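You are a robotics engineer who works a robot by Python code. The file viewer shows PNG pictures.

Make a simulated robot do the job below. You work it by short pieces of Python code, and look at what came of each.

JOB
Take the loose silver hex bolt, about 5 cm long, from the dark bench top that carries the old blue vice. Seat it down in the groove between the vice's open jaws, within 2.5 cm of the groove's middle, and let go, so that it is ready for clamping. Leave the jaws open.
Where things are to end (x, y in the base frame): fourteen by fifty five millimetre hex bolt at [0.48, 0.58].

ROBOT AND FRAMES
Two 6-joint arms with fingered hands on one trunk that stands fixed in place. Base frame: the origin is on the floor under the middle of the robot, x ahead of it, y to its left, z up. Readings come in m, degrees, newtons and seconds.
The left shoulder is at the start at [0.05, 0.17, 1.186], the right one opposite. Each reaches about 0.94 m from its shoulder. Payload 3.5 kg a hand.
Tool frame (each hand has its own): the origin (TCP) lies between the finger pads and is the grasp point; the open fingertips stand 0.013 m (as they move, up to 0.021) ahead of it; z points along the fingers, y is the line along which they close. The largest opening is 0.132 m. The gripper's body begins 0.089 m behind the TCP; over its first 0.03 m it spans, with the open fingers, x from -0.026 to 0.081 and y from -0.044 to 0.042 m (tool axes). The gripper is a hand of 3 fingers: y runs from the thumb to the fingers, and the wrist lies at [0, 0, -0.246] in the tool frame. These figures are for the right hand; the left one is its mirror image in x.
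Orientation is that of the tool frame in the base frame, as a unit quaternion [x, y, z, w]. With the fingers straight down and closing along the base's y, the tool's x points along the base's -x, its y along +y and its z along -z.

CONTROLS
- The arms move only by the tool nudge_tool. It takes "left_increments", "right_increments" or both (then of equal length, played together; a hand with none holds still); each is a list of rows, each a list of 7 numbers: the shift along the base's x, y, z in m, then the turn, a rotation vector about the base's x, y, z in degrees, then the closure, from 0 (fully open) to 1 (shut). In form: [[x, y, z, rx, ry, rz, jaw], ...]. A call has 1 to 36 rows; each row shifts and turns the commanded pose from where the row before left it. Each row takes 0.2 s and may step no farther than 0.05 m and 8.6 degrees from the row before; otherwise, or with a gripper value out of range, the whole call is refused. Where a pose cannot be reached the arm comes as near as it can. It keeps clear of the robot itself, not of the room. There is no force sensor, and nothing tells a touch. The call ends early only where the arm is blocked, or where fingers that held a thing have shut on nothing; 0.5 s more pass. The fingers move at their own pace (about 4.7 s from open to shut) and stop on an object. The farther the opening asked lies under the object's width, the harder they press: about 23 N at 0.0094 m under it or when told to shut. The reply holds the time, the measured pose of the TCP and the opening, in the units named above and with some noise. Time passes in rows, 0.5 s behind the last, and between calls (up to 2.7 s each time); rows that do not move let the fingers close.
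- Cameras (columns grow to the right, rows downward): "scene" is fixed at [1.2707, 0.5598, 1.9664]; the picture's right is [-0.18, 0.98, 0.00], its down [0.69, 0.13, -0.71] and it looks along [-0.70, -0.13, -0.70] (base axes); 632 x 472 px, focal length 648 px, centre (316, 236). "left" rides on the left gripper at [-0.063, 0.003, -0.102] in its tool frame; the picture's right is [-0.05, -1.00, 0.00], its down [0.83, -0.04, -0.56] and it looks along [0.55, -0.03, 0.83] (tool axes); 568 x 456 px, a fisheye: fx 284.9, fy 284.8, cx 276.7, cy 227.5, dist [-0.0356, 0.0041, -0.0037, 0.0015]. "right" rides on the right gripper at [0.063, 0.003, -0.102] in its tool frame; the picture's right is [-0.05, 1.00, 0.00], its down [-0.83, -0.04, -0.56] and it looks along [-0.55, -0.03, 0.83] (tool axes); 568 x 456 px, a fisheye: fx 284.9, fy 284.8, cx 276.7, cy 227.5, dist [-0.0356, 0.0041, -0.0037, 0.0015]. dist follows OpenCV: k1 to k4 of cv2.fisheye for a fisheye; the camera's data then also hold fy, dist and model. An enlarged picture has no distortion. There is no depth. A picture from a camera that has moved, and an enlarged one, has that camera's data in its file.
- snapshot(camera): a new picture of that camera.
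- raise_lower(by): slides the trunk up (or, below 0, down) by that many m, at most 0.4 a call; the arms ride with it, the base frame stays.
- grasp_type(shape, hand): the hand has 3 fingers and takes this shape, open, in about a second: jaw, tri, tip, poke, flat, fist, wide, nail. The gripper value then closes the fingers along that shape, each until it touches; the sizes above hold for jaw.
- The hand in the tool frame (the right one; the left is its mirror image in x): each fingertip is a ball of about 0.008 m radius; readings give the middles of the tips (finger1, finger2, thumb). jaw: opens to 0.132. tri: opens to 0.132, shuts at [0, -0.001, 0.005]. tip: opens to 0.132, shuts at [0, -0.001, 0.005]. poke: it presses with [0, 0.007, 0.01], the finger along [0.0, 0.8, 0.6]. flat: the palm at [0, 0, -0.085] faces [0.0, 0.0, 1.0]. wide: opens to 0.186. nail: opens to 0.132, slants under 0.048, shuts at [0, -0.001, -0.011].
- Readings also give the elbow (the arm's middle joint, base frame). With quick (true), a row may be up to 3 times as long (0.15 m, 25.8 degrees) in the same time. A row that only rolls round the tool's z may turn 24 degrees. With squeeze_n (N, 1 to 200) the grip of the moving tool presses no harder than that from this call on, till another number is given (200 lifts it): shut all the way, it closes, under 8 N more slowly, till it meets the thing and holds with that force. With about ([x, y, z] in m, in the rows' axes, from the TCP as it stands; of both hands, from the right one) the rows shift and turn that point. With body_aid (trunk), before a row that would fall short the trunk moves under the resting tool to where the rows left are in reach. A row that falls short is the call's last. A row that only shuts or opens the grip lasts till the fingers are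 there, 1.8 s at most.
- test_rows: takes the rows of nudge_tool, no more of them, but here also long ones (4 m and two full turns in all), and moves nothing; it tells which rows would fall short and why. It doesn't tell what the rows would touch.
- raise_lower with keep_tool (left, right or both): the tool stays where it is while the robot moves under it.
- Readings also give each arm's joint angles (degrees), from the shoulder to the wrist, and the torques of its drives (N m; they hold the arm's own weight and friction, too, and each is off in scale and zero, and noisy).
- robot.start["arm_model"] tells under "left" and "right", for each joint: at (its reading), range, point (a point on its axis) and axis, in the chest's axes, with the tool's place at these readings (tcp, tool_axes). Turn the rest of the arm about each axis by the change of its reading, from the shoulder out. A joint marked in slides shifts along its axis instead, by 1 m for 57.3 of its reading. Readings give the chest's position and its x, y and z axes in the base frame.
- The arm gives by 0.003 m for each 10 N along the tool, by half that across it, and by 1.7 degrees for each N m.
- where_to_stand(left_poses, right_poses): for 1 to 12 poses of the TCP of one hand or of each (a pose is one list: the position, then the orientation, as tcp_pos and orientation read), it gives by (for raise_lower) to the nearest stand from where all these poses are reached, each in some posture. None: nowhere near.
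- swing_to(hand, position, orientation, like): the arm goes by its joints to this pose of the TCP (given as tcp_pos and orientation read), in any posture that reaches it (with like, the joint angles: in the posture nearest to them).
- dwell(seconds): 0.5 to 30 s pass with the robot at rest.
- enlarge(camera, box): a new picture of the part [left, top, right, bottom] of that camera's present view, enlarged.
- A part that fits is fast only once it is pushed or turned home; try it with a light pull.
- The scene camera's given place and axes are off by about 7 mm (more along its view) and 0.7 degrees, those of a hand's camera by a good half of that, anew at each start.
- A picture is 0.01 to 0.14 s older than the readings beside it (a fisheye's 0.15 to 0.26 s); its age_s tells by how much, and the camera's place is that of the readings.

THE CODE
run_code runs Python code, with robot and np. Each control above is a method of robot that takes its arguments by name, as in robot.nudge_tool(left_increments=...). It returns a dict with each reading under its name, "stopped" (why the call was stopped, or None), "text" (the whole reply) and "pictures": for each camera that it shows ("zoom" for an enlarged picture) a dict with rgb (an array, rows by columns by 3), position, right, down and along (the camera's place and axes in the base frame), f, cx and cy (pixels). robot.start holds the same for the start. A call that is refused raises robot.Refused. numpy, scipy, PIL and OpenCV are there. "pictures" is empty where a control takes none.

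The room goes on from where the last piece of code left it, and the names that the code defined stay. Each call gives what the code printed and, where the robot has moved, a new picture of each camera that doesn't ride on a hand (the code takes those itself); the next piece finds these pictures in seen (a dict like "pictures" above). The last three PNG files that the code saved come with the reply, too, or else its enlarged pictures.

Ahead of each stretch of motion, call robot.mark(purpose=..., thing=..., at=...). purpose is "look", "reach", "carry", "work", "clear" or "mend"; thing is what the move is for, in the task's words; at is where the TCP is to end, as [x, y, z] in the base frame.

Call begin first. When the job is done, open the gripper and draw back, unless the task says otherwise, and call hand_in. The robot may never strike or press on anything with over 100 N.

Request:
begin()

```text
The code runs in /workdir/runs/start0.
clock: 0.0
left_tcp_pos: [0.4669, 0.5136, 1.0962]
left_orientation: [0.0, 1.0, 0.001, 0.0]
left_opening: 0.132
left_shape: jaw
left_fingertips: [[-0.012, 0.0741, 0.0045], [0.0122, 0.0737, 0.0051], [0.0004, -0.0761, 0.0039]]
left_joint angles: [39.4, 106.3, 0.0, 8.1, 0.0, -106.3, 50.6]
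left_joint torques: [-0.1, 18.57, 0.9, 4.2, -0.08, -0.01, 0.02]
left_elbow: [0.39, 0.4538, 1.3169]
right_tcp_pos: [0.5888, 0.0186, 1.2051]
right_orientation: [0.0, 1.0, 0.0, 0.001]
right_opening: 0.1319
right_shape: jaw
right_fingertips: [[0.0125, 0.0738, 0.0044], [-0.0119, 0.0737, 0.0043], [0.0005, -0.0751, 0.004]]
right_joint angles: [-19.3, 115.0, 0.0, 12.0, 0.0, -115.0, -70.7]
right_joint torques: [0.35, 14.28, -0.08, 10.06, 0.17, 0.14, 0.01]
right_elbow: [0.502, -0.0143, 1.412]
trunk travel left (down, up): [-0.671, 0.039]
chest position: [0.0, 0.0011, 1.185]
chest axes: [[1.0, 0.0, -0.0001], [0.0, 1.0, -0.0006], [0.0001, 0.0006, 1.0]]
at 0 s; pictures: scene
```

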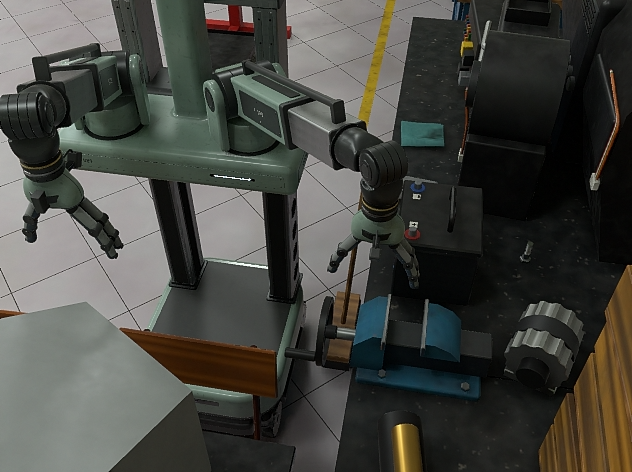

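```python
from PIL import Image
import json
print(robot.start.keys())
print(robot.start['arm_model'])
sc=robot.start['pictures']['scene']
print({k:v for k,v in sc.items() if k!='rgb'})
def save(p,name):
    Image.fromarray(p['rgb']).save(name)
r=robot.enlarge(camera='scene',box=[480,215,580,290]); zb=r['pictures']['zoom']; save(zb,'zb.png')
print({k:v for k,v in zb.items() if k!='rgb'}, zb['rgb'].shape)
r=robot.enlarge(camera='scene',box=[330,270,500,410]); zv=r['pictures']['zoom']; save(zv,'zv.png')
r=robot.snapshot(camera='left'); l0=r['pictures']['left']; save(l0,'l0.png')
print({k:v for k,v in l0.items() if k!='rgb'})
```

```text
dict_keys(['stopped', 'text', 'clock', 'left_tcp_pos', 'left_orientation', 'left_opening', 'left_shape', 'left_fingertips', 'left_joint angles', 'left_joint torques', 'left_elbow', 'right_tcp_pos', 'right_orientation', 'right_opening', 'right_shape', 'right_fingertips', 'right_joint angles', 'right_joint torques', 'right_elbow', 'trunk travel left (down, up)', 'chest position', 'chest axes', 'pictures', 'arm_model'])
{'left': {'at': [39.41, 106.3, 0.01, 8.11, 0.0, -106.3, 50.6], 'range': [[-107.0, 107.0], [38.0, 138.0], [0.0, 0.0], [0.0, 16.0], [-164.0, 164.0], [-115.0, 115.0], [-172.0, 172.0]], 'point': [[0.0499, 0.1693, -0.1292], [0.0499, 0.1693, 0.0008], [0.2724, 0.352, 0.0851], [0.3921, 0.4504, 0.1306], [0.3921, 0.4504, 0.1306], [0.4663, 0.5113, 0.1587], [0.4663, 0.5113, 0.0937]], 'axis': [[-0.0001, -0.0006, 1.0], [0.6348, -0.7727, -0.0004], [0.0, 0.0, 0.0], [0.7416, 0.6091, 0.2811], [-0.7416, -0.6091, -0.2811], [0.6348, -0.7727, -0.0005], [0.0, -0.0007, 1.0]], 'slides': [False, False, False, True, False, False, False], 'tcp': [0.4663, 0.5114, -0.0877], 'tool_axes': [[-1.0, 0.0, 0.0], [0.0, 1.0, 0.0007], [0.0, 0.0007, -1.0]]}, 'right':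 {'at': [-19.26, 115.04, 0.0, 12.02, 0.0, -115.03, -70.74], 'range': [[-107.0, 107.0], [38.0, 138.0], [0.0, 0.0], [0.0, 16.0], [-164.0, 164.0], [-115.0, 115.0], [-172.0, 172.0]], 'point': [[0.0499, -0.1707, -0.1294], [0.0499, -0.1707, 0.0006], [0.3065, -0.0811, 0.1276], [0.503, -0.0125, 0.2249], [0.503, -0.0125, 0.2249], [0.5886, 0.0173, 0.2673], [0.5886, 0.0174, 0.2023]], 'axis': [[0.0001, 0.0006, -1.0], [0.3299, -0.944, -0.0006], [0.0, 0.0, 0.0], [0.8553, 0.2986, 0.4234], [0.8553, 0.2986, 0.4234], [0.3299, -0.944, -0.0005], [0.0001, 0.0006, -1.0]], 'slides': [False, False, False, True, False, False, False], 'tcp': [0.5886, 0.0175, 0.0209], 'tool_axes': [[-1.0, 0.0, -0.0001], [0.0, 1.0, 0.0006], [0.0001, 0.0006, -1.0]]}}
{'position': array([1.2707, 0.5598, 1.9664]), 'right': array([-0.1831,  0.9831,  0.    ]), 'down': array([ 0.6889,  0.1283, -0.7134]), 'along': array([-0.7014, -0.1306, -0.7007]), 'f': 648.4, 'cx': 316.0, 'cy': 236.0, 'age_s': 0.07}
{'position': array([1.2707, 0.5598, 1.9664]), 'right': array([-0.1831,  0.9831,  0.    ]), 'down': array([ 0.6889,  0.1283, -0.7134]), 'along': array([-0.7014, -0.1306, -0.7007]), 'f': 4080.6, 'cx': -1030.8, 'cy': 132.2, 'age_s': 0.07} (472, 632, 3)
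{'position': array([0.5295, 0.5161, 1.1974]), 'right': array([ 0.0524, -0.9986, -0.0011]), 'down': array([-0.8301, -0.0441,  0.5558]), 'along': array([-0.5551, -0.0281, -0.8313]), 'f': 284.9, 'cx': 276.7, 'cy': 227.5, 'fy': 284.8, 'dist': array([-0.0356,  0.0041, -0.0037,  0.0015]), 'model': 'fisheye', 'age_s': 0.234}
at 0 s; pictures: zb.png, zv.png, l0.png
```

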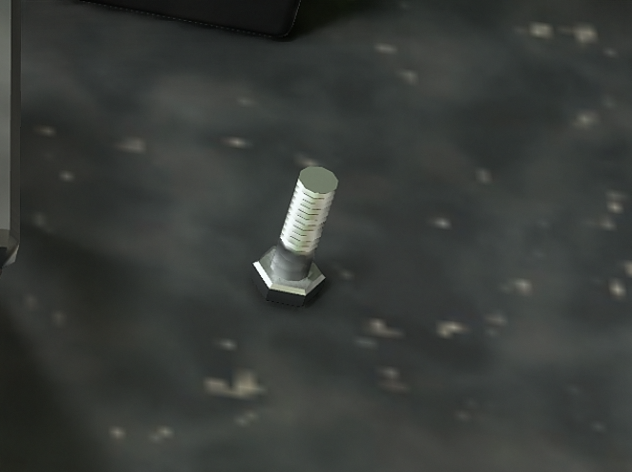

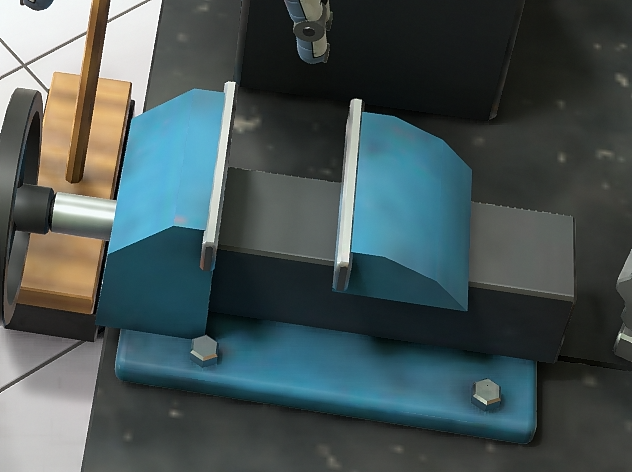

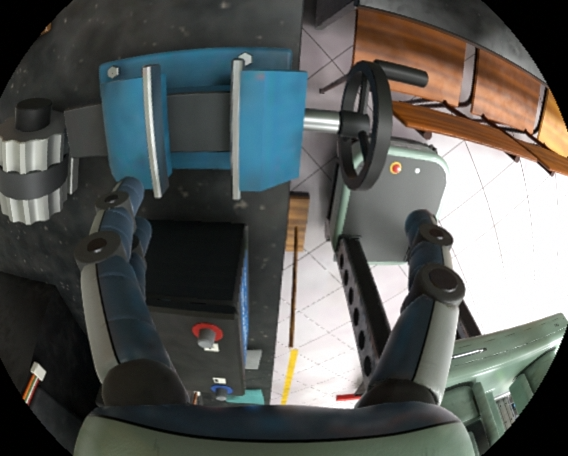

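```python
import cv2
def ray(p,u,v):
    if p.get('model')=='fisheye':
        K=np.array([[p['f'],0,p['cx']],[0,p['fy'],p['cy']],[0,0,1.]])
        x,y=cv2.fisheye.undistortPoints(np.array([[[u,v]]],float),K,np.array(p['dist'],float))[0,0]
    else:
        x=(u-p['cx'])/p['f']; y=(v-p['cy'])/p.get('fy',p['f'])
    d=np.array(p['along'])+x*np.array(p['right'])+y*np.array(p['down'])
    return np.array(p['position'],float), d/np.linalg.norm(d)
def proj(p,X):
    d=np.array(X,float)-p['position']
    c=np.array([d@p['right'],d@p['down'],d@p['along']])
    if p.get('model')=='fisheye':
        K=np.array([[p['f'],0,p['cx']],[0,p['fy'],p['cy']],[0,0,1.]])
        return cv2.fisheye.distortPoints(np.array([[c[:2]/c[2]]]),K,np.array(p['dist'],float))[0,0]
    return np.array([p['cx']+p['f']*c[0]/c[2],p['cy']+p.get('fy',p['f'])*c[1]/c[2]])
def tri(*rays):
    A=np.zeros((3,3));b=np.zeros(3)
    for o,d in rays:
        M=np.eye(3)-np.outer(d,d);A+=M;b+=M@o
    X=np.linalg.solve(A,b)
    return X,[round(float(np.linalg.norm(np.cross(X-o,d))),4) for o,d in rays]
def onz(p,u,v,z):
    o,d=ray(p,u,v); return o+d*(z-o[2])/d[2]
np.set_printoptions(precision=4,suppress=True)
r=robot.enlarge(camera='left',box=[80,30,320,220]); lv=r['pictures']['zoom']; save(lv,'lv.png')
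print({k:v for k,v in lv.items() if k!='rgb'})
r=robot.enlarge(camera='left',box=[0,200,300,440]); lb=r['pictures']['zoom']; save(lb,'lb.png')
r=robot.enlarge(camera='scene',box=[372,120,632,330]); zs=r['pictures']['zoom']; save(zs,'zs.png')
```

```text
{'position': array([0.5295, 0.5161, 1.1974]), 'right': array([ 0.0524, -0.9986, -0.0011]), 'down': array([-0.8301, -0.0441,  0.5558]), 'along': array([-0.5551, -0.0281, -0.8313]), 'f': 429.9, 'cx': 486.6, 'cy': 534.1, 'age_s': 0.234}
at 0 s; pictures: lv.png, lb.png, zs.png
```

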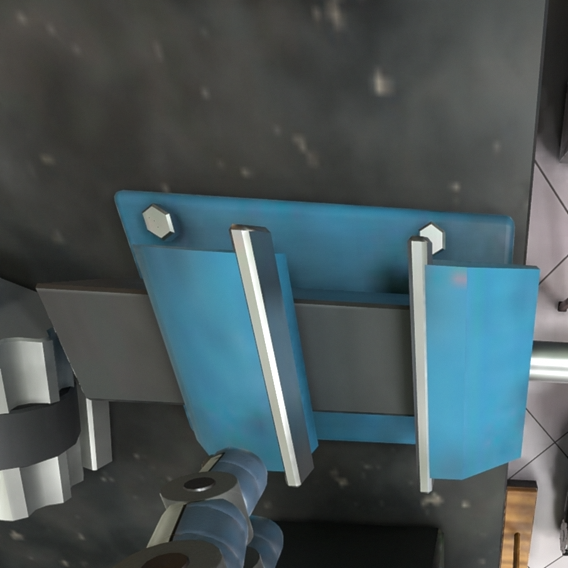

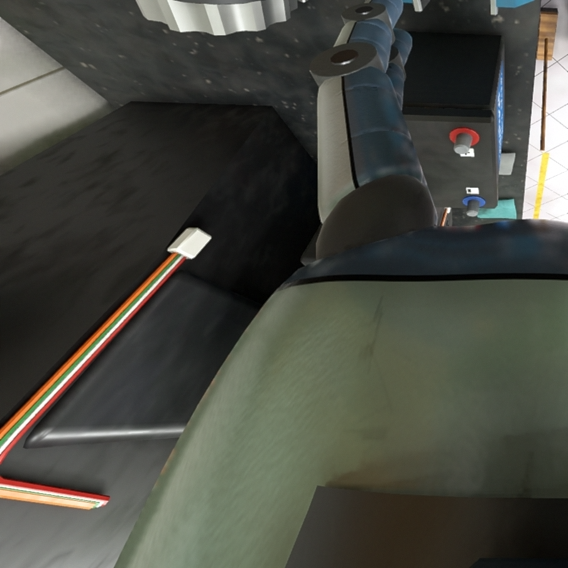

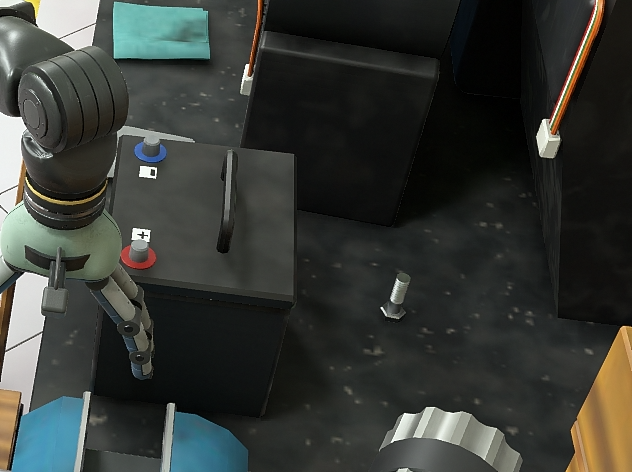

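```python
pairs={'screwL':((204,345),(431,237)),'screwR':((487,390),(157,220)),'j1near':((209,243),(419,240)),'j1far':((230,84),(426,488)),'j2near':((345,258),(241,229)),'j2far':((357,101),(293,482)),'slide_near':((575,297),(37,287)),'slide_far':((574,216),(88,398))}
for k,(a,b) in pairs.items(): print(k,tri(ray(zv,*a),ray(lv,*b)))
print('red',tri(ray(zs,140,246),ray(lb,462,148)))
print('blue',tri(ray(zs,151,141),ray(lb,473,212)))
print('conn',tri(ray(zs,548,138),ray(lb,190,243)))
for z in [0.78,0.8,0.82,0.84,0.86]:
    print(z,'bolt',onz(zb,289,283,z),proj(l0,onz(zb,289,283,z)), 'bat',onz(zs,265,416,z))
r=robot.snapshot(camera='right'); r0=r['pictures']['right']; save(r0,'r0.png')
Image.fromarray(l0['rgb']).resize((1136,912),Image.LANCZOS).save('l0b.png')
Image.fromarray(sc['rgb']).resize((1264,944),Image.LANCZOS).save('scb.png')
```

```text
screwL (array([0.5323, 0.553 , 0.8737]), [0.0019, 0.0019])
screwR (array([0.5322, 0.7187, 0.8728]), [0.0005, 0.0005])
j1near (array([0.5299, 0.5483, 0.9692]), [0.0023, 0.0023])
j1far (array([0.4003, 0.549 , 0.9554]), [0.0011, 0.0011])
j2near (array([0.5293, 0.6238, 0.972 ]), [0.0022, 0.0022])
j2far (array([0.4066, 0.6259, 0.9652]), [0.0007, 0.0007])
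slide_near (array([0.4987, 0.7589, 0.9292]), [0.0002, 0.0002])
slide_far (array([0.439 , 0.7593, 0.928 ]), [0.0009, 0.0009])
red (array([0.2865, 0.5773, 1.0425]), [0.004, 0.004])
blue (array([0.1433, 0.5757, 1.048 ]), [0.0036, 0.0036])
conn (array([0.096 , 0.9512, 1.0725]), [0.0036, 0.0036])
0.78 bolt [0.0711 0.8733 0.78  ] [117.8772 282.9449] bat [0.2456 0.7348 0.78  ]
0.8 bolt [0.0913 0.868  0.8   ] [113.9856 282.8972] bat [0.2629 0.7319 0.8   ]
0.82 bolt [0.1115 0.8627 0.82  ] [109.782  282.8363] bat [0.2802 0.7289 0.82  ]
0.84 bolt [0.1318 0.8574 0.84  ] [105.2295 282.7592] bat [0.2975 0.726  0.84  ]
0.86 bolt [0.152  0.8521 0.86  ] [100.2862 282.6621] bat [0.3147 0.723  0.86  ]
at 0 s; pictures: r0.png, l0b.png, scb.png
```

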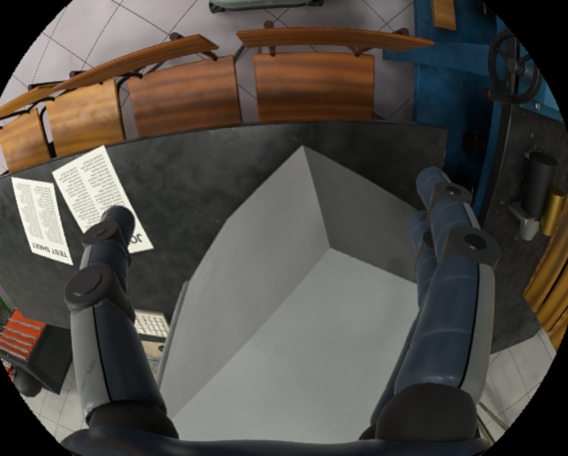

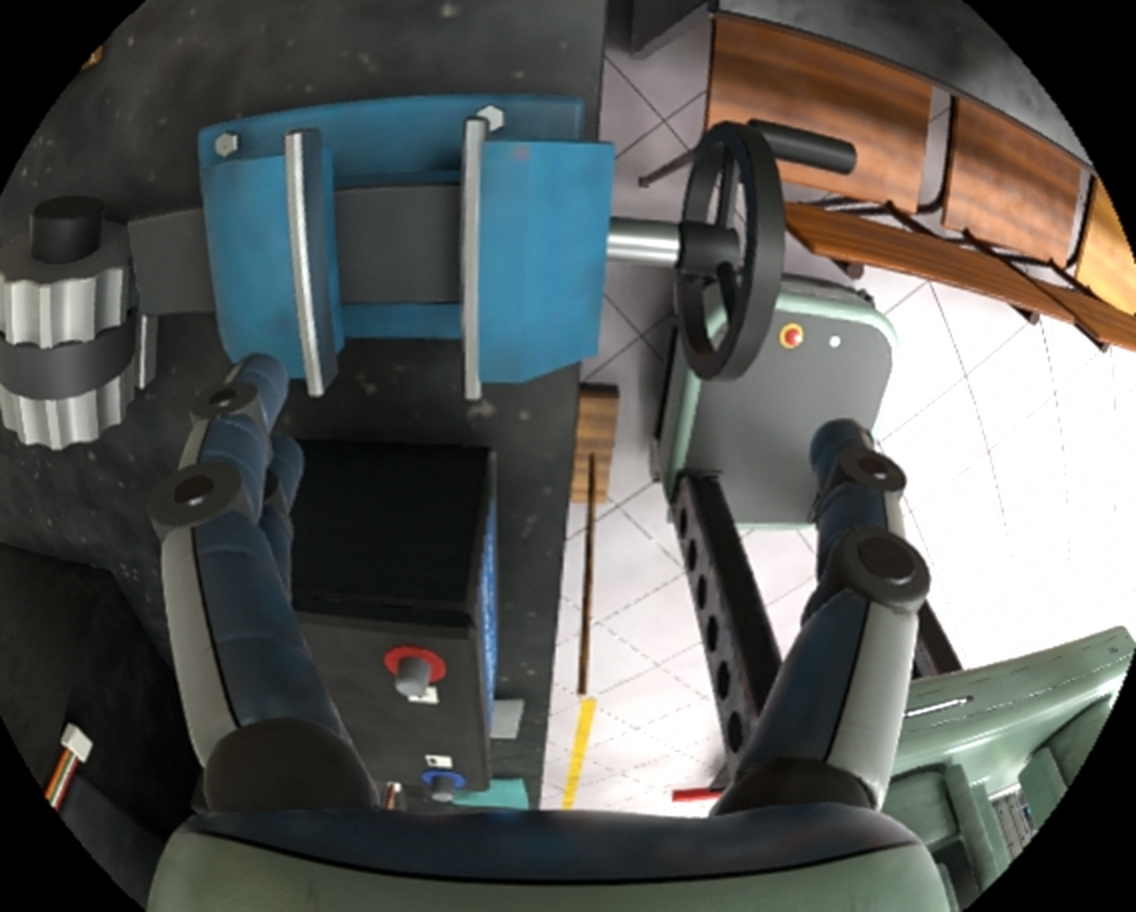

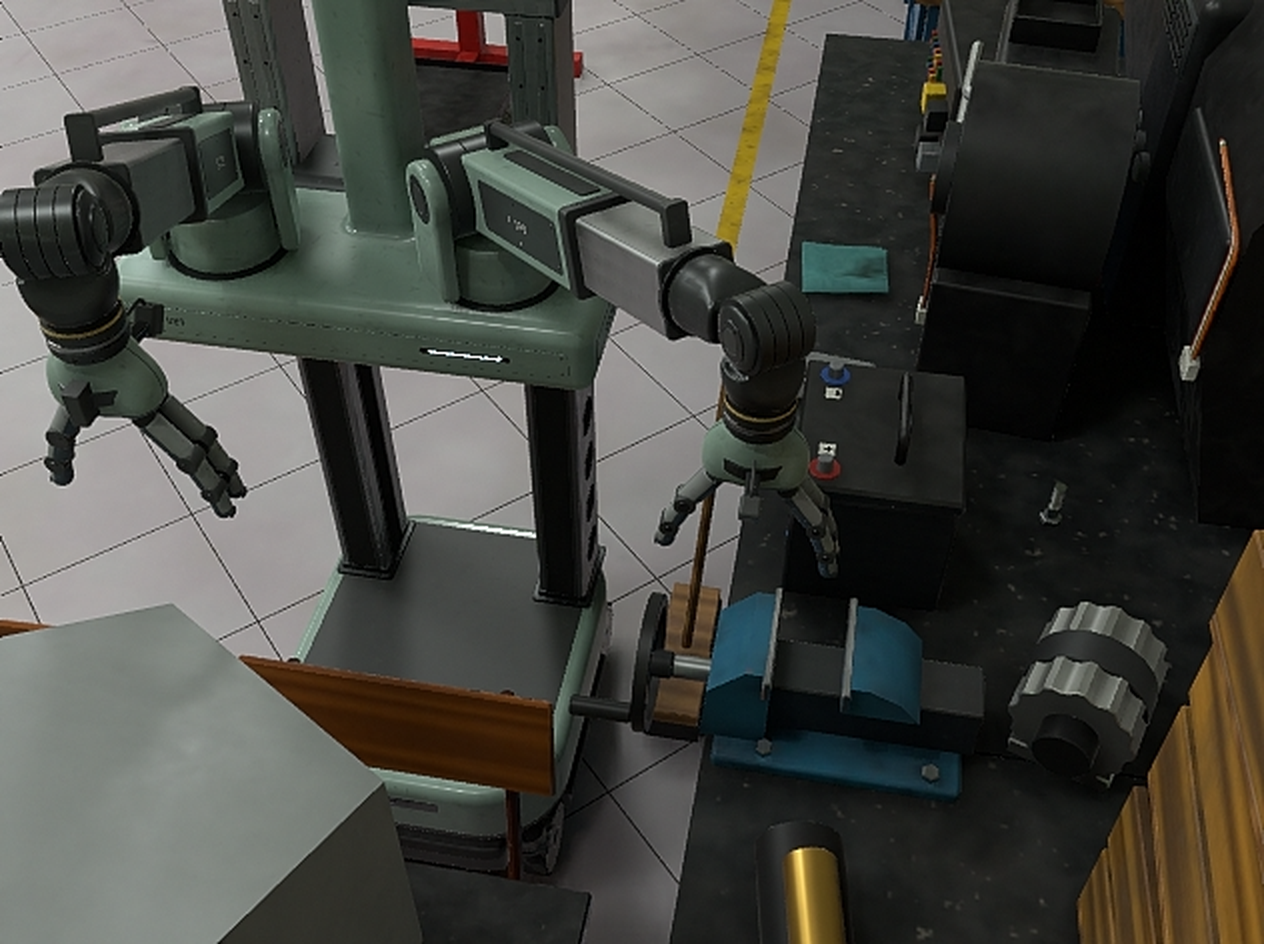

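```python
zt=0.845
def height(p,base,u,v):
    o,d=ray(p,u,v); X,e=tri((o,d),(np.array(base),np.array([0,0,1.]))); return X,e
b=onz(zb,288,287,zt);print('bolt',b,height(zb,b,318,179))
print('shank d',np.linalg.norm(onz(zb,299,177,0.9)-onz(zb,337,182,0.9)))
print('hex',[onz(zb,*q,zt+0.008) for q in [(253,264),(269,288),(306,294),(326,278)]])
b=onz(zs,395,226,zt);print('ped',b,height(zs,b,437,75)); 
print('ped top',onz(zs,258,52,height(zs,b,437,75)[0][2]))
b=onz(zs,265,416,zt);print('bat',b,height(zs,b,294,302)); zb_=height(zs,b,294,302)[0][2]
print('bat top',[onz(zs,*q,zb_) for q in [(296,154),(120,137),(223,250),(230,175)]])
b=onz(zs,223,250,zb_);print('handle',height(zs,b,227,222))
print('blk',onz(zs,558,317,zt),onz(zs,522,110,zt),onz(zs,630,323,zt))
print('gear',tri(ray(sc,550,318),ray(l0,20,185)))
from scipy.spatial.transform import Rotation as R
p0=np.array(robot.start['left_tcp_pos'])
for tgt in [[0.14,0.855,0.885],[0.15,0.865,0.88]]:
    t=robot.test_rows(left_increments=[list(np.array([0.2,0.845,1.02])-p0)+[0,0,0,0.6],list(np.array(tgt)-[0.2,0.845,1.02])+[0,0,0,0.6]])
    print(t['text'])
r=robot.enlarge(camera='scene',box=[432,0,632,240]); zm=r['pictures']['zoom']; 
Image.fromarray((255*(zm['rgb']/255.)**0.55).astype('uint8')).save('zm.png')
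```

```text
bolt [0.139  0.8556 0.845 ] (array([0.1388, 0.8547, 0.902 ]), [0.0009, 0.0009])
shank d 0.013644166222842057
hex [array([0.1373, 0.8411, 0.853 ]), array([0.1489, 0.8465, 0.853 ]), array([0.1495, 0.86  , 0.853 ]), array([0.1397, 0.8678, 0.853 ])]
ped [-0.0041  0.8641  0.845 ] (array([-0.0047,  0.8618,  1.0552]), [0.0024, 0.0024])
ped top [-0.0115  0.6783  1.0552]
bat [0.3018 0.7252 0.845 ] (array([0.3017, 0.725 , 1.0077]), [0.0002, 0.0002])
bat top [array([0.0897, 0.726 , 1.0077]), array([0.0954, 0.5481, 1.0077]), array([0.2447, 0.6586, 1.0077]), array([0.1346, 0.6613, 1.0077])]
handle (array([0.2446, 0.6578, 1.0435]), [0.0007, 0.0007])
blk [0.1086 1.0272 0.845 ] [-0.2462  1.0267  0.845 ] [0.1037 1.1006 0.845 ]
gear (array([0.4104, 0.8637, 0.9552]), [0.0075, 0.0075])
every row is in reach
left fingertips at the last pose, as now bent (base frame): [[0.152, 0.928, 0.881], [0.128, 0.928, 0.881], [0.14, 0.779, 0.882]]
left hand would fall short: row 2 (row 2: joint 3 at its end (1 is at the shoulder); short by 0.03 m and 0.0 degrees; no clear posture reaches the last pose from here; it does with the tool turned by [15.0, 0.0, 0.0] degrees about the base axes; with body_aid the robot looks for a place from which the rows are in reach)
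left fingertips at the last pose, as now bent (base frame): [[0.162, 0.938, 0.876], [0.138, 0.938, 0.876], [0.15, 0.789, 0.877]]
at 0 s; pictures: scene, zm.png
```

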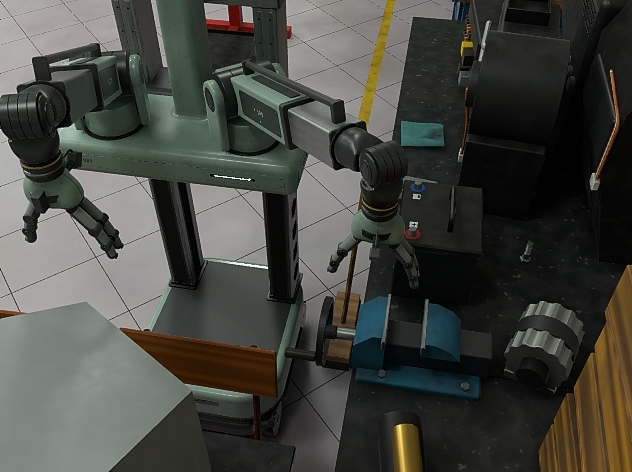

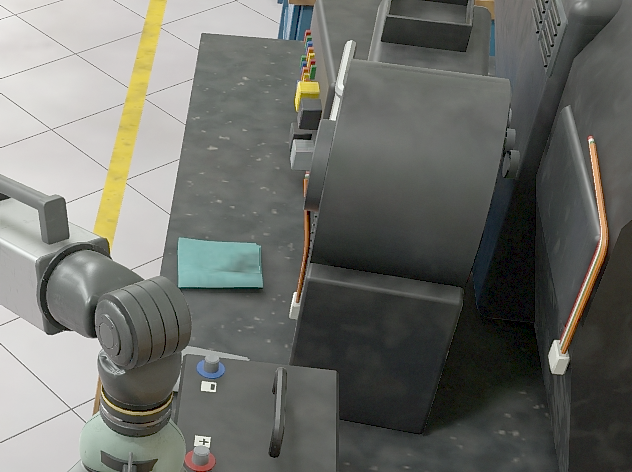

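```python
def bez(P,n):
    P=np.array(P,float); t=np.linspace(0,1,400)[:,None]
    from math import comb
    k=len(P)-1
    C=sum(comb(k,i)*t**i*(1-t)**(k-i)*P[i] for i in range(k+1))
    s=np.r_[0,np.cumsum(np.linalg.norm(np.diff(C,axis=0),axis=1))]
    u=np.linspace(0,1,n+1); u=3*u**2-2*u**3
    return np.stack([np.interp(u*s[-1],s,C[:,i]) for i in range(3)],1),u
def rows(P,n,rot=(0,0,0),g0=0,g1=None):
    if g1 is None: g1=g0
    C,u=bez(P,n)
    return [[float(x) for x in list(C[i+1]-C[i])+list(np.array(rot)*(u[i+1]-u[i]))+[g0+(g1-g0)*(i+1)/n]] for i in range(n)]
def show(r):
    print({k:r[k] for k in r if k.startswith('left') or k in('stopped','clock','chest position')})
cmd=np.array([0.147,0.851,0.965])
rw=rows([p0,[0.40,0.70,1.10],[0.18,0.85,1.10],cmd],18,g0=0,g1=0.6)
t=robot.test_rows(left_increments=rw); print(t['text'])
if t['text'].startswith('every'):
    robot.mark(purpose='reach',thing='silver hex bolt',at=[0.14,0.855,0.89])
    r=robot.nudge_tool(left_increments=rw); show(r)
    l1=robot.snapshot(camera='left')['pictures']['left']; save(l1,'l1.png')
    c=proj(l1,[0.139,0.855,0.875]); print(c)
    z1=robot.enlarge(camera='left',box=[int(c[0]-50),int(c[1]-50),int(c[0]+50),int(c[1]+50)])['pictures']['zoom']; save(z1,'z1.png')
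    s1=robot.enlarge(camera='scene',box=[470,170,610,275])['pictures']['zoom']; save(s1,'s1.png')
```

```text
every row is in reach
left fingertips at the last pose, as now bent (base frame): [[0.159, 0.923, 0.961], [0.135, 0.923, 0.961], [0.147, 0.774, 0.962]]
{'stopped': None, 'clock': 4.9, 'left_tcp_pos': [0.1462, 0.8495, 0.9656], 'left_orientation': [0.0, 1.0, 0.0, 0.0], 'left_opening': 0.0529, 'left_shape': 'jaw', 'left_fingertips': [[-0.0124, 0.035, 0.0044], [0.0122, 0.0351, 0.0047], [-0.0003, -0.0356, 0.0042]], 'left_joint angles': [81.9, 92.2, 0.0, 15.2, 0.0, -92.3, 8.1], 'left_joint torques': [-0.16, 24.2, 0.98, 0.09, -0.11, -0.08, 0.05], 'left_elbow': [0.1322, 0.7525, 1.2091], "left joints allow a turn about the tool's z of": [180.0, -160.0], 'chest position': [-0.0004, 0.0016, 1.185]}
[266.1344 158.9158]
at 5 s; pictures: scene, l1.png, z1.png, s1.png
```

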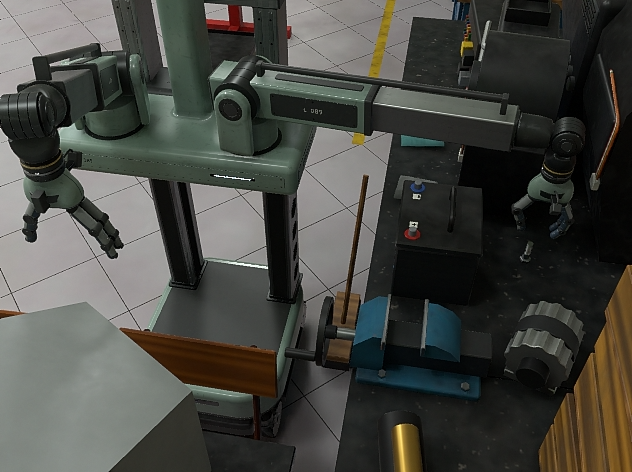

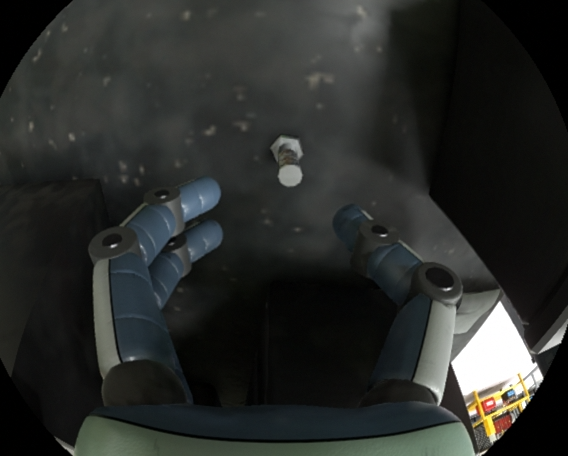

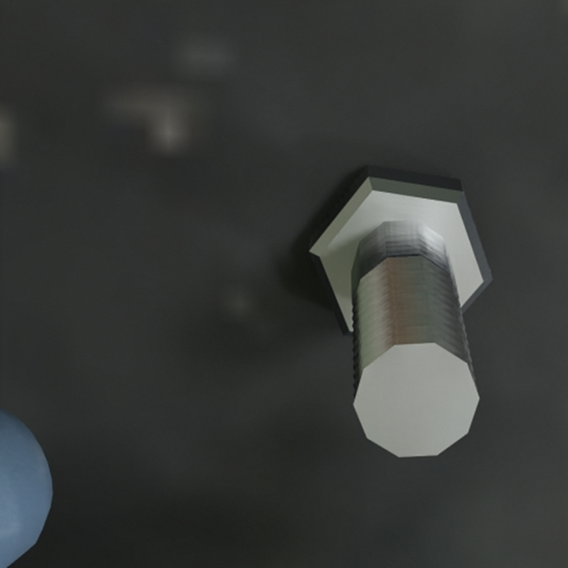

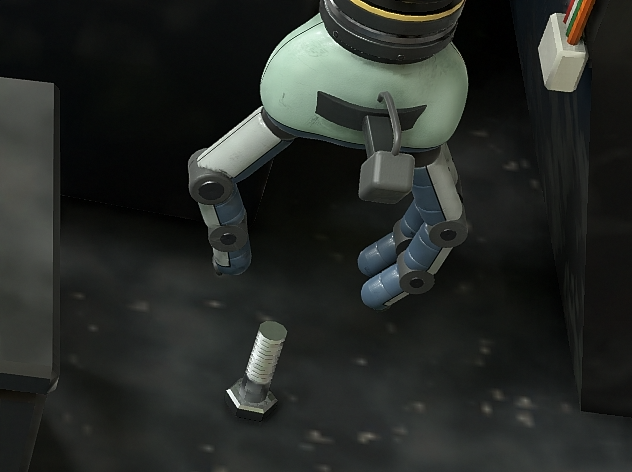

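```python
r1=r
def tips(r):
    return np.array(r['left_tcp_pos'])+R.from_quat(r['left_orientation']).apply(r['left_fingertips'])
T=tips(r1); print(T)
print('scene',[proj(s1,t) for t in T]); print('hand',[proj(l1,t) for t in T])
print('top',tri(ray(z1,416.5,400),ray(s1,273,331)))
print('vertex+y',tri(ray(z1,310,251),ray(zb,326,278)))
print('vertex-y',tri(ray(z1,493,279),ray(zb,253,264)))
for z in [0.89,0.9,0.91,0.92]:
    print(z,onz(z1,416.5,400,z),np.linalg.norm(onz(z1,354,404,z)-onz(z1,480,398,z)))
a=onz(z1,310,251,0.855);b=onz(z1,493,279,0.855);print(a,b,(a+b)/2,np.degrees(np.arctan2(*(a-b)[1::-1])))
zf=robot.enlarge(camera='left',box=[170,120,390,290])['pictures']['zoom']
def draw(p,pts,rad,name):
    im=p['rgb'].copy()
    for t in pts:
        c=proj(p,t); rr=p['f']*rad/((t-p['position'])@p['along'])
        cv2.circle(im,(int(round(c[0])),int(round(c[1]))),int(round(rr)),(255,0,0),1)
    Image.fromarray(im).resize((im.shape[1]*2,im.shape[0]*2),Image.LANCZOS).save(name)
draw(zf,T,0.008,'a.png'); draw(s1,T,0.008,'b.png')
```

```text
[[0.1586 0.8845 0.9612]
 [0.134  0.8846 0.9609]
 [0.1465 0.8139 0.9614]]
scene [array([365.9331, 281.829 ]), array([362.4877, 248.614 ]), array([219.0311, 246.9877])]
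hand [array([191.3918, 183.5458]), array([196.6119, 231.3871]), array([353.2731, 215.5782])]
top (array([0.1474, 0.8455, 0.9144]), [0.0066, 0.0066])
vertex+y (array([0.1457, 0.859 , 0.8621]), [0.0069, 0.0069])
vertex-y (array([0.1451, 0.8326, 0.8655]), [0.0068, 0.0068])
0.89 [0.1331 0.8379 0.89  ] 0.01634510116607191
0.9 [0.1374 0.8387 0.9   ] 0.01542060449378276
0.91 [0.1416 0.8394 0.91  ] 0.014496107821493607
0.92 [0.1459 0.8402 0.92  ] 0.01357161114920445
[0.1406 0.8526 0.855 ] [0.1378 0.8254 0.855 ] [0.1392 0.839  0.855 ] 84.16028318198583
at 5 s; pictures: a.png, b.png
```

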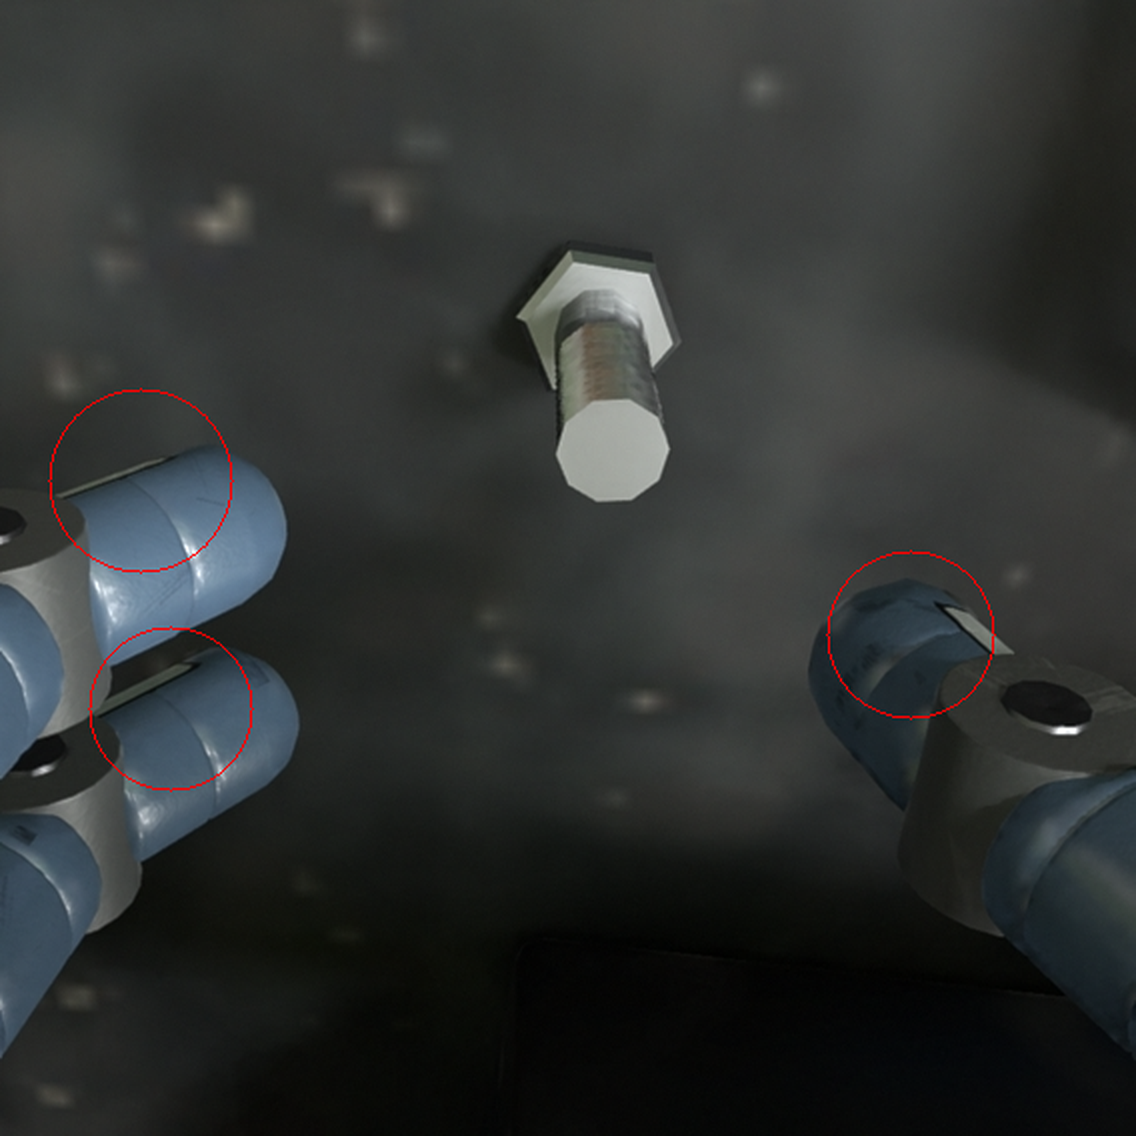

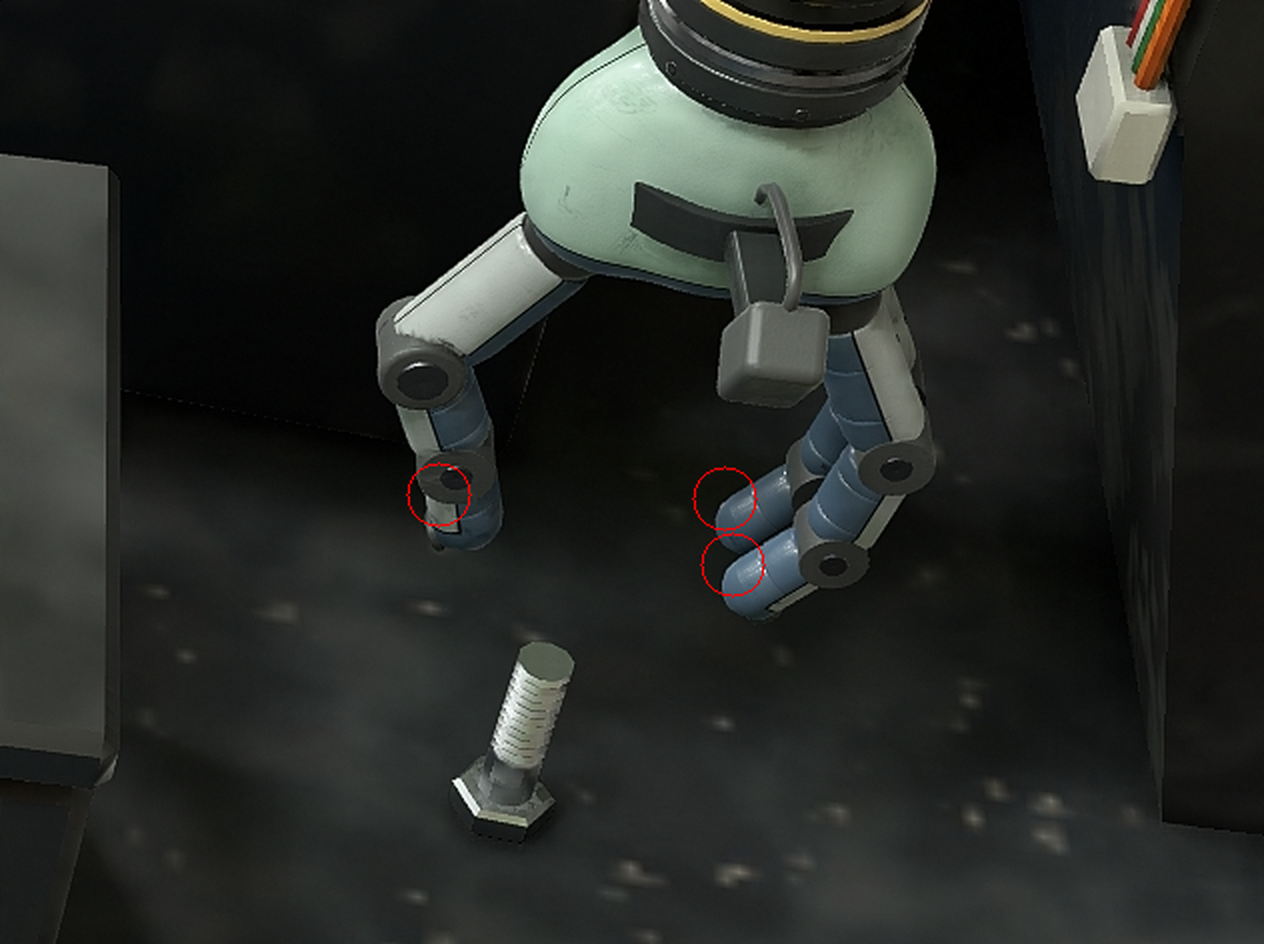

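```python
s2=robot.enlarge(camera='scene',box=[490,195,590,270])['pictures']['zoom']; 
s3=robot.enlarge(camera='scene',box=[10,185,130,275])['pictures']['zoom']
s4=robot.enlarge(camera='scene',box=[470,205,610,310])['pictures']['zoom']
l2=robot.enlarge(camera='left',box=[170,30,400,260])['pictures']['zoom']
TR=np.array(r1['right_tcp_pos'])+R.from_quat(r1['right_orientation']).apply(r1['right_fingertips'])
draw(s2,T,0.008,'a.png');draw(s3,TR,0.008,'b.png')
def ortho(p,z,x0,x1,y0,y1,res=0.0004):
    xs=np.arange(x0,x1,res);ys=np.arange(y0,y1,res)
    X,Y=np.meshgrid(xs,ys,indexing='ij')
    d=np.stack([X,Y,np.full_like(X,z)],-1)-p['position']
    w=d@p['along']
    return cv2.remap(p['rgb'],(p['cx']+p['f']*(d@p['right'])/w).astype('f4'),(p['cy']+p['f']*(d@p['down'])/w).astype('f4'),cv2.INTER_LINEAR)
o1=ortho(s4,0.85,0.02,0.28,0.74,0.98);o2=ortho(l2,0.85,0.02,0.28,0.74,0.98)
Image.fromarray(np.clip(np.hstack([o1,o2])*2.0,0,255).astype('uint8')).save('c.png')
```

```text
at 5 s; pictures: a.png, b.png, c.png
```

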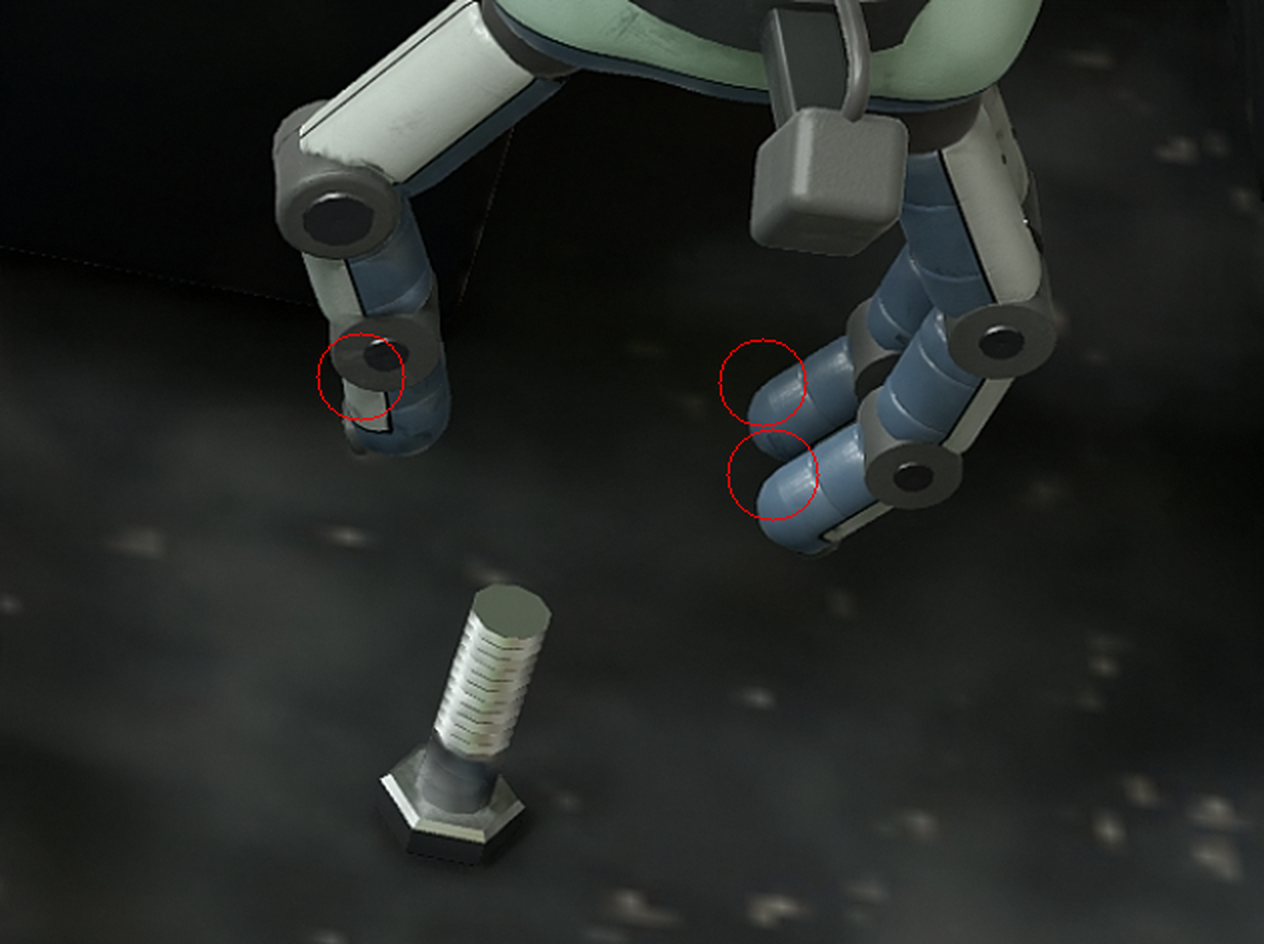

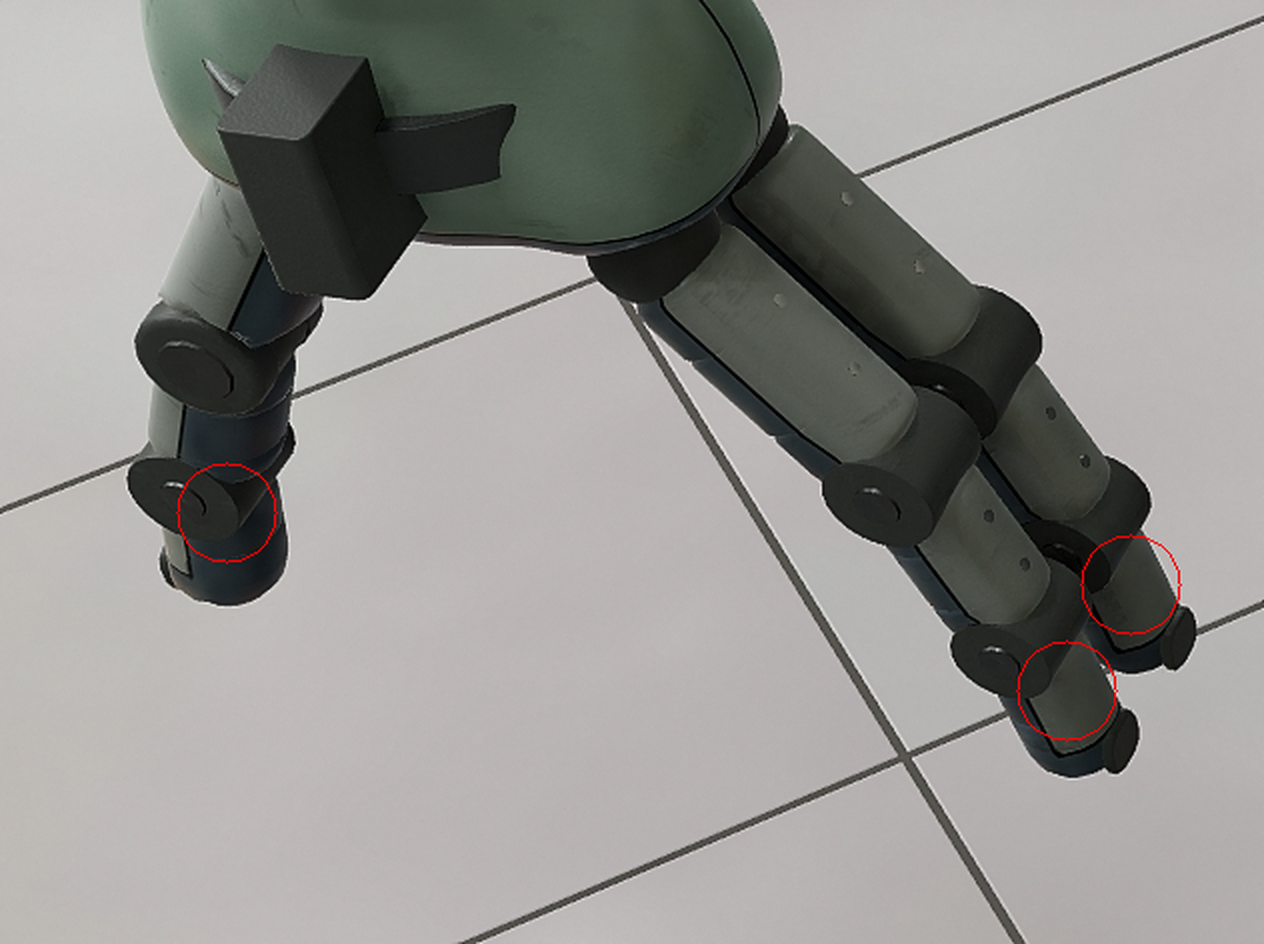

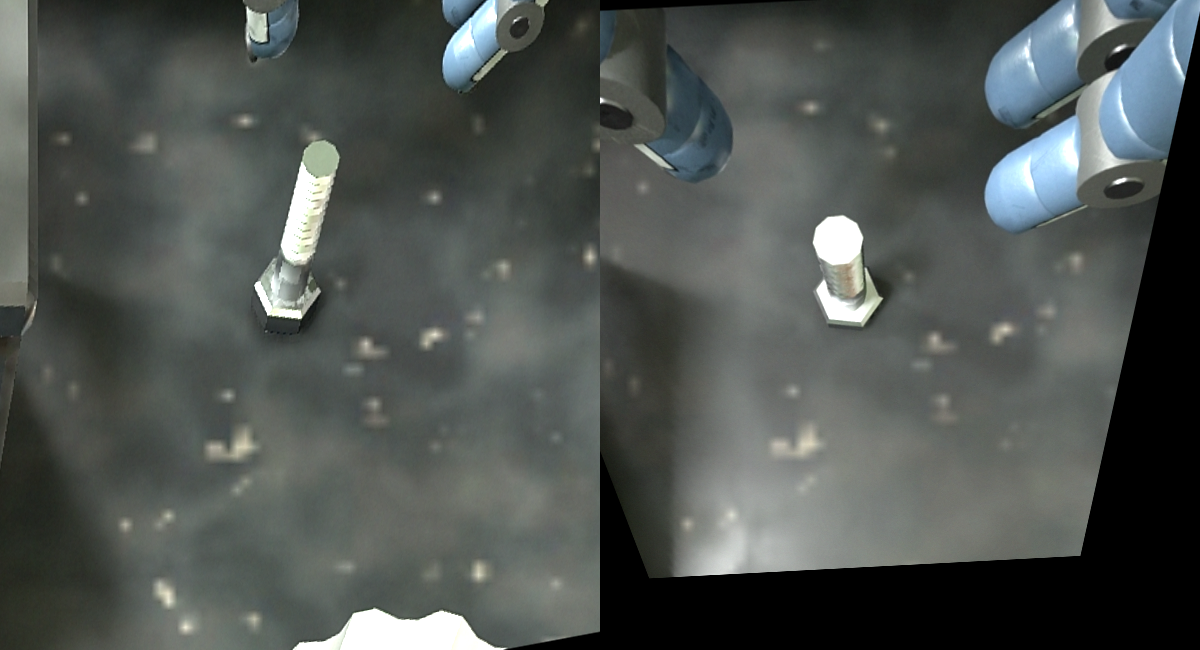

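```python
from scipy.optimize import least_squares
def corr(p,e):
    q=dict(p); M=np.stack([p['right'],p['down'],p['along']],1)
    q['position']=p['position']+M@e[:3]; M2=M@R.from_rotvec(e[3:6]).as_matrix()
    q['right'],q['down'],q['along']=M2.T
    return q
def isS(p): return p['position'][0]>1.2
def C(p,e): return corr(p,e[:6] if isS(p) else e[6:12])
def o2w(u,v): return np.array([0.02+v*0.0004,0.74+u*0.0004,0.85])
sp=[((245,121),(811,107)),((82,198),(643,188)),((503,268),(1075,261)),((431,337),(1002,332)),((365,345),(934,341)),((353,370),(922,365)),((227,396),(792,391)),((373,404),(943,401)),((125,524),(687,524)),((168,516),(731,514)),((243,444),(808,441)),((475,317),(1047,311))]
feats=[]  # (name, obs[(pic,uv,sigma_px)], onbench)
for i,(a,b) in enumerate(sp):
    feats.append(('sp%d'%i,[(s4,proj(s4,o2w(*a)),1.5),(l2,proj(l2,o2w(b[0]-600,b[1])),1.5)],True))
feats.append(('top',[(z1,(416.5,400),2),(s2,(255.5,306),1)],False))
feats.append(('v+',[(z1,(310,251),3),(s2,(262,403),1.5)],False))
for k in ['screwL','screwR','slide_near','slide_far']:
    feats.append((k,[(zv,pairs[k][0],2),(lv,pairs[k][1],2)],False))
for k in ['j1near','j2near','j1far','j2far']:
    feats.append((k,[(zv,pairs[k][0],5),(lv,pairs[k][1],5)],False))
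feats.append(('conn',[(zs,(548,138),4),(lb,(190,243),4)],False))
T0=tips(robot.start)
known=[(s2,T[0],(400,255),.001),(s2,T[1],(395.5,209),.001),(s2,T[2],(200,204),.001),
 (s3,TR[2],(116,275),.001),(s3,TR[1],(537,363),.001),(s3,TR[0],(569,311),.001),
 (zf,T[0],(101,265),.001),(zf,T[1],(112.5,361),.001),(zf,T[2],(449,334),.001),
 (l0,T0[0],(129,192),.0015),(l0,T0[1],(138,231),.0015),(l0,T0[2],(421,225),.0015)]
def solve():
    X0=np.array([tri(*[ray(p,*uv) for p,uv,s in f[1]])[0] for f in feats])
    def res(x):
        e=x[:12]; zb_=x[12]; X=x[13:].reshape(-1,3)
        o=list(e/np.array([.006,.006,.01,.01,.01,.01,.004,.004,.006,.006,.006,.006]))
        for f,P in zip(feats,X):
            for p,uv,s in f[1]: o+=list((proj(C(p,e),P)-uv)/s)
            if f[2]: o.append((P[2]-zb_)/.0002)
        for p,P,uv,s in known:
            oo,d=ray(C(p,e),*uv); o+=list(np.cross(P-oo,d)/s)
        return np.array(o)
    s=least_squares(res,np.r_[np.zeros(12),.85,X0.ravel()],x_scale=0.01,loss='soft_l1')
    sd=np.sqrt(np.diag(np.linalg.inv(s.jac.T@s.jac)))
    print('cost',s.cost,'e',s.x[:12],'bench',s.x[12],sd[12])
    out={}
    for f,P,q in zip(feats,s.x[13:].reshape(-1,3),sd[13:].reshape(-1,3)):
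        out[f[0]]=P
        if not f[2]: print(f[0],P,q)
    print(res(s.x)[-3*len(known):].reshape(-1,3).round(1).tolist())
    return s.x[:12],s.x[12],out
E,ZB,PT=solve()
zc=C(z1,E);z=PT['top'][2];print(np.linalg.norm(onz(zc,354,404,z)-onz(zc,480,398,z)))
```

```text
cost 8.219171023068224 e [ 0.001  -0.0009  0.0052  0.0042 -0.0033  0.0008 -0.0025 -0.0026 -0.0113
  0.0002  0.0019 -0.0013] bench 0.8672276838688601 0.0014042648260911255
top [0.1518 0.8425 0.9222] [0.0012 0.0005 0.0016]
v+ [0.1528 0.8553 0.8749] [0.0013 0.0006 0.0019]
screwL [0.5409 0.5509 0.899 ] [0.0017 0.0015 0.0032]
screwR [0.5403 0.7105 0.8971] [0.0017 0.0015 0.0028]
slide_near [0.5078 0.7493 0.951 ] [0.0017 0.0016 0.0025]
slide_far [0.451  0.7491 0.951 ] [0.002  0.0017 0.0027]
j1near [0.5386 0.5466 0.9921] [0.002  0.0018 0.0051]
j2near [0.538  0.6183 0.9944] [0.002  0.0025 0.0046]
j1far [0.427  0.5458 0.9966] [0.0089 0.0022 0.0129]
j2far [0.4256 0.6186 0.9951] [0.0055 0.003  0.0077]
conn [0.1109 0.941  1.0855] [0.0072 0.0048 0.0046]
[[-0.8, 0.2, 0.9], [-0.7, -0.1, 0.8], [0.8, 1.2, -0.6], [-0.0, -0.1, 0.1], [-0.1, 0.2, -0.0], [0.2, -0.3, 0.0], [-0.2, 0.5, 0.2], [-0.4, -1.0, 0.1], [0.2, 0.3, -0.2], [0.4, -0.0, -0.2], [0.7, -0.3, -0.7], [0.8, -0.7, -0.0]]
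0.014108252863855301
at 5 s; pictures: none, as the robot has not moved
```

```python
pa=np.array(r1['left_tcp_pos']); g=np.array([0.1518,0.8397,0.9115])
rw=rows([pa,[g[0],g[1],0.945],g],6,g0=0.6,g1=0.72)
robot.mark(purpose='reach',thing='silver hex bolt',at=g.tolist())
r2=robot.nudge_tool(left_increments=rw); show(r2)
l3=robot.enlarge(camera='left',box=[200,130,360,290])['pictures']['zoom']
s5=robot.enlarge(camera='scene',box=[480,205,580,280])['pictures']['zoom']
T2=tips(r2)
draw(C(l3,E),list(T2)+[PT['top']],0.008,'a.png');draw(C(s5,E),list(T2)+[PT['top']],0.008,'b.png')
```

```text
{'stopped': None, 'clock': 6.7, 'left_tcp_pos': [0.1509, 0.8399, 0.9119], 'left_orientation': [0.0, 1.0, 0.0, 0.0], 'left_opening': 0.0385, 'left_shape': 'jaw', 'left_fingertips': [[-0.0124, 0.027, 0.0063], [0.0116, 0.028, 0.0053], [0.0001, -0.0277, 0.0036]], 'left_joint angles': [81.3, 87.8, 0.0, 14.8, 0.0, -87.8, 8.7], 'left_joint torques': [-0.08, 23.37, 0.94, -1.44, -0.06, -0.02, 0.05], 'left_elbow': [0.1375, 0.7401, 1.1606], "left joints allow a turn about the tool's z of": [180.0, -160.0], 'chest position': [-0.0004, 0.0016, 1.185]}
at 7 s; pictures: scene, a.png, b.png
```

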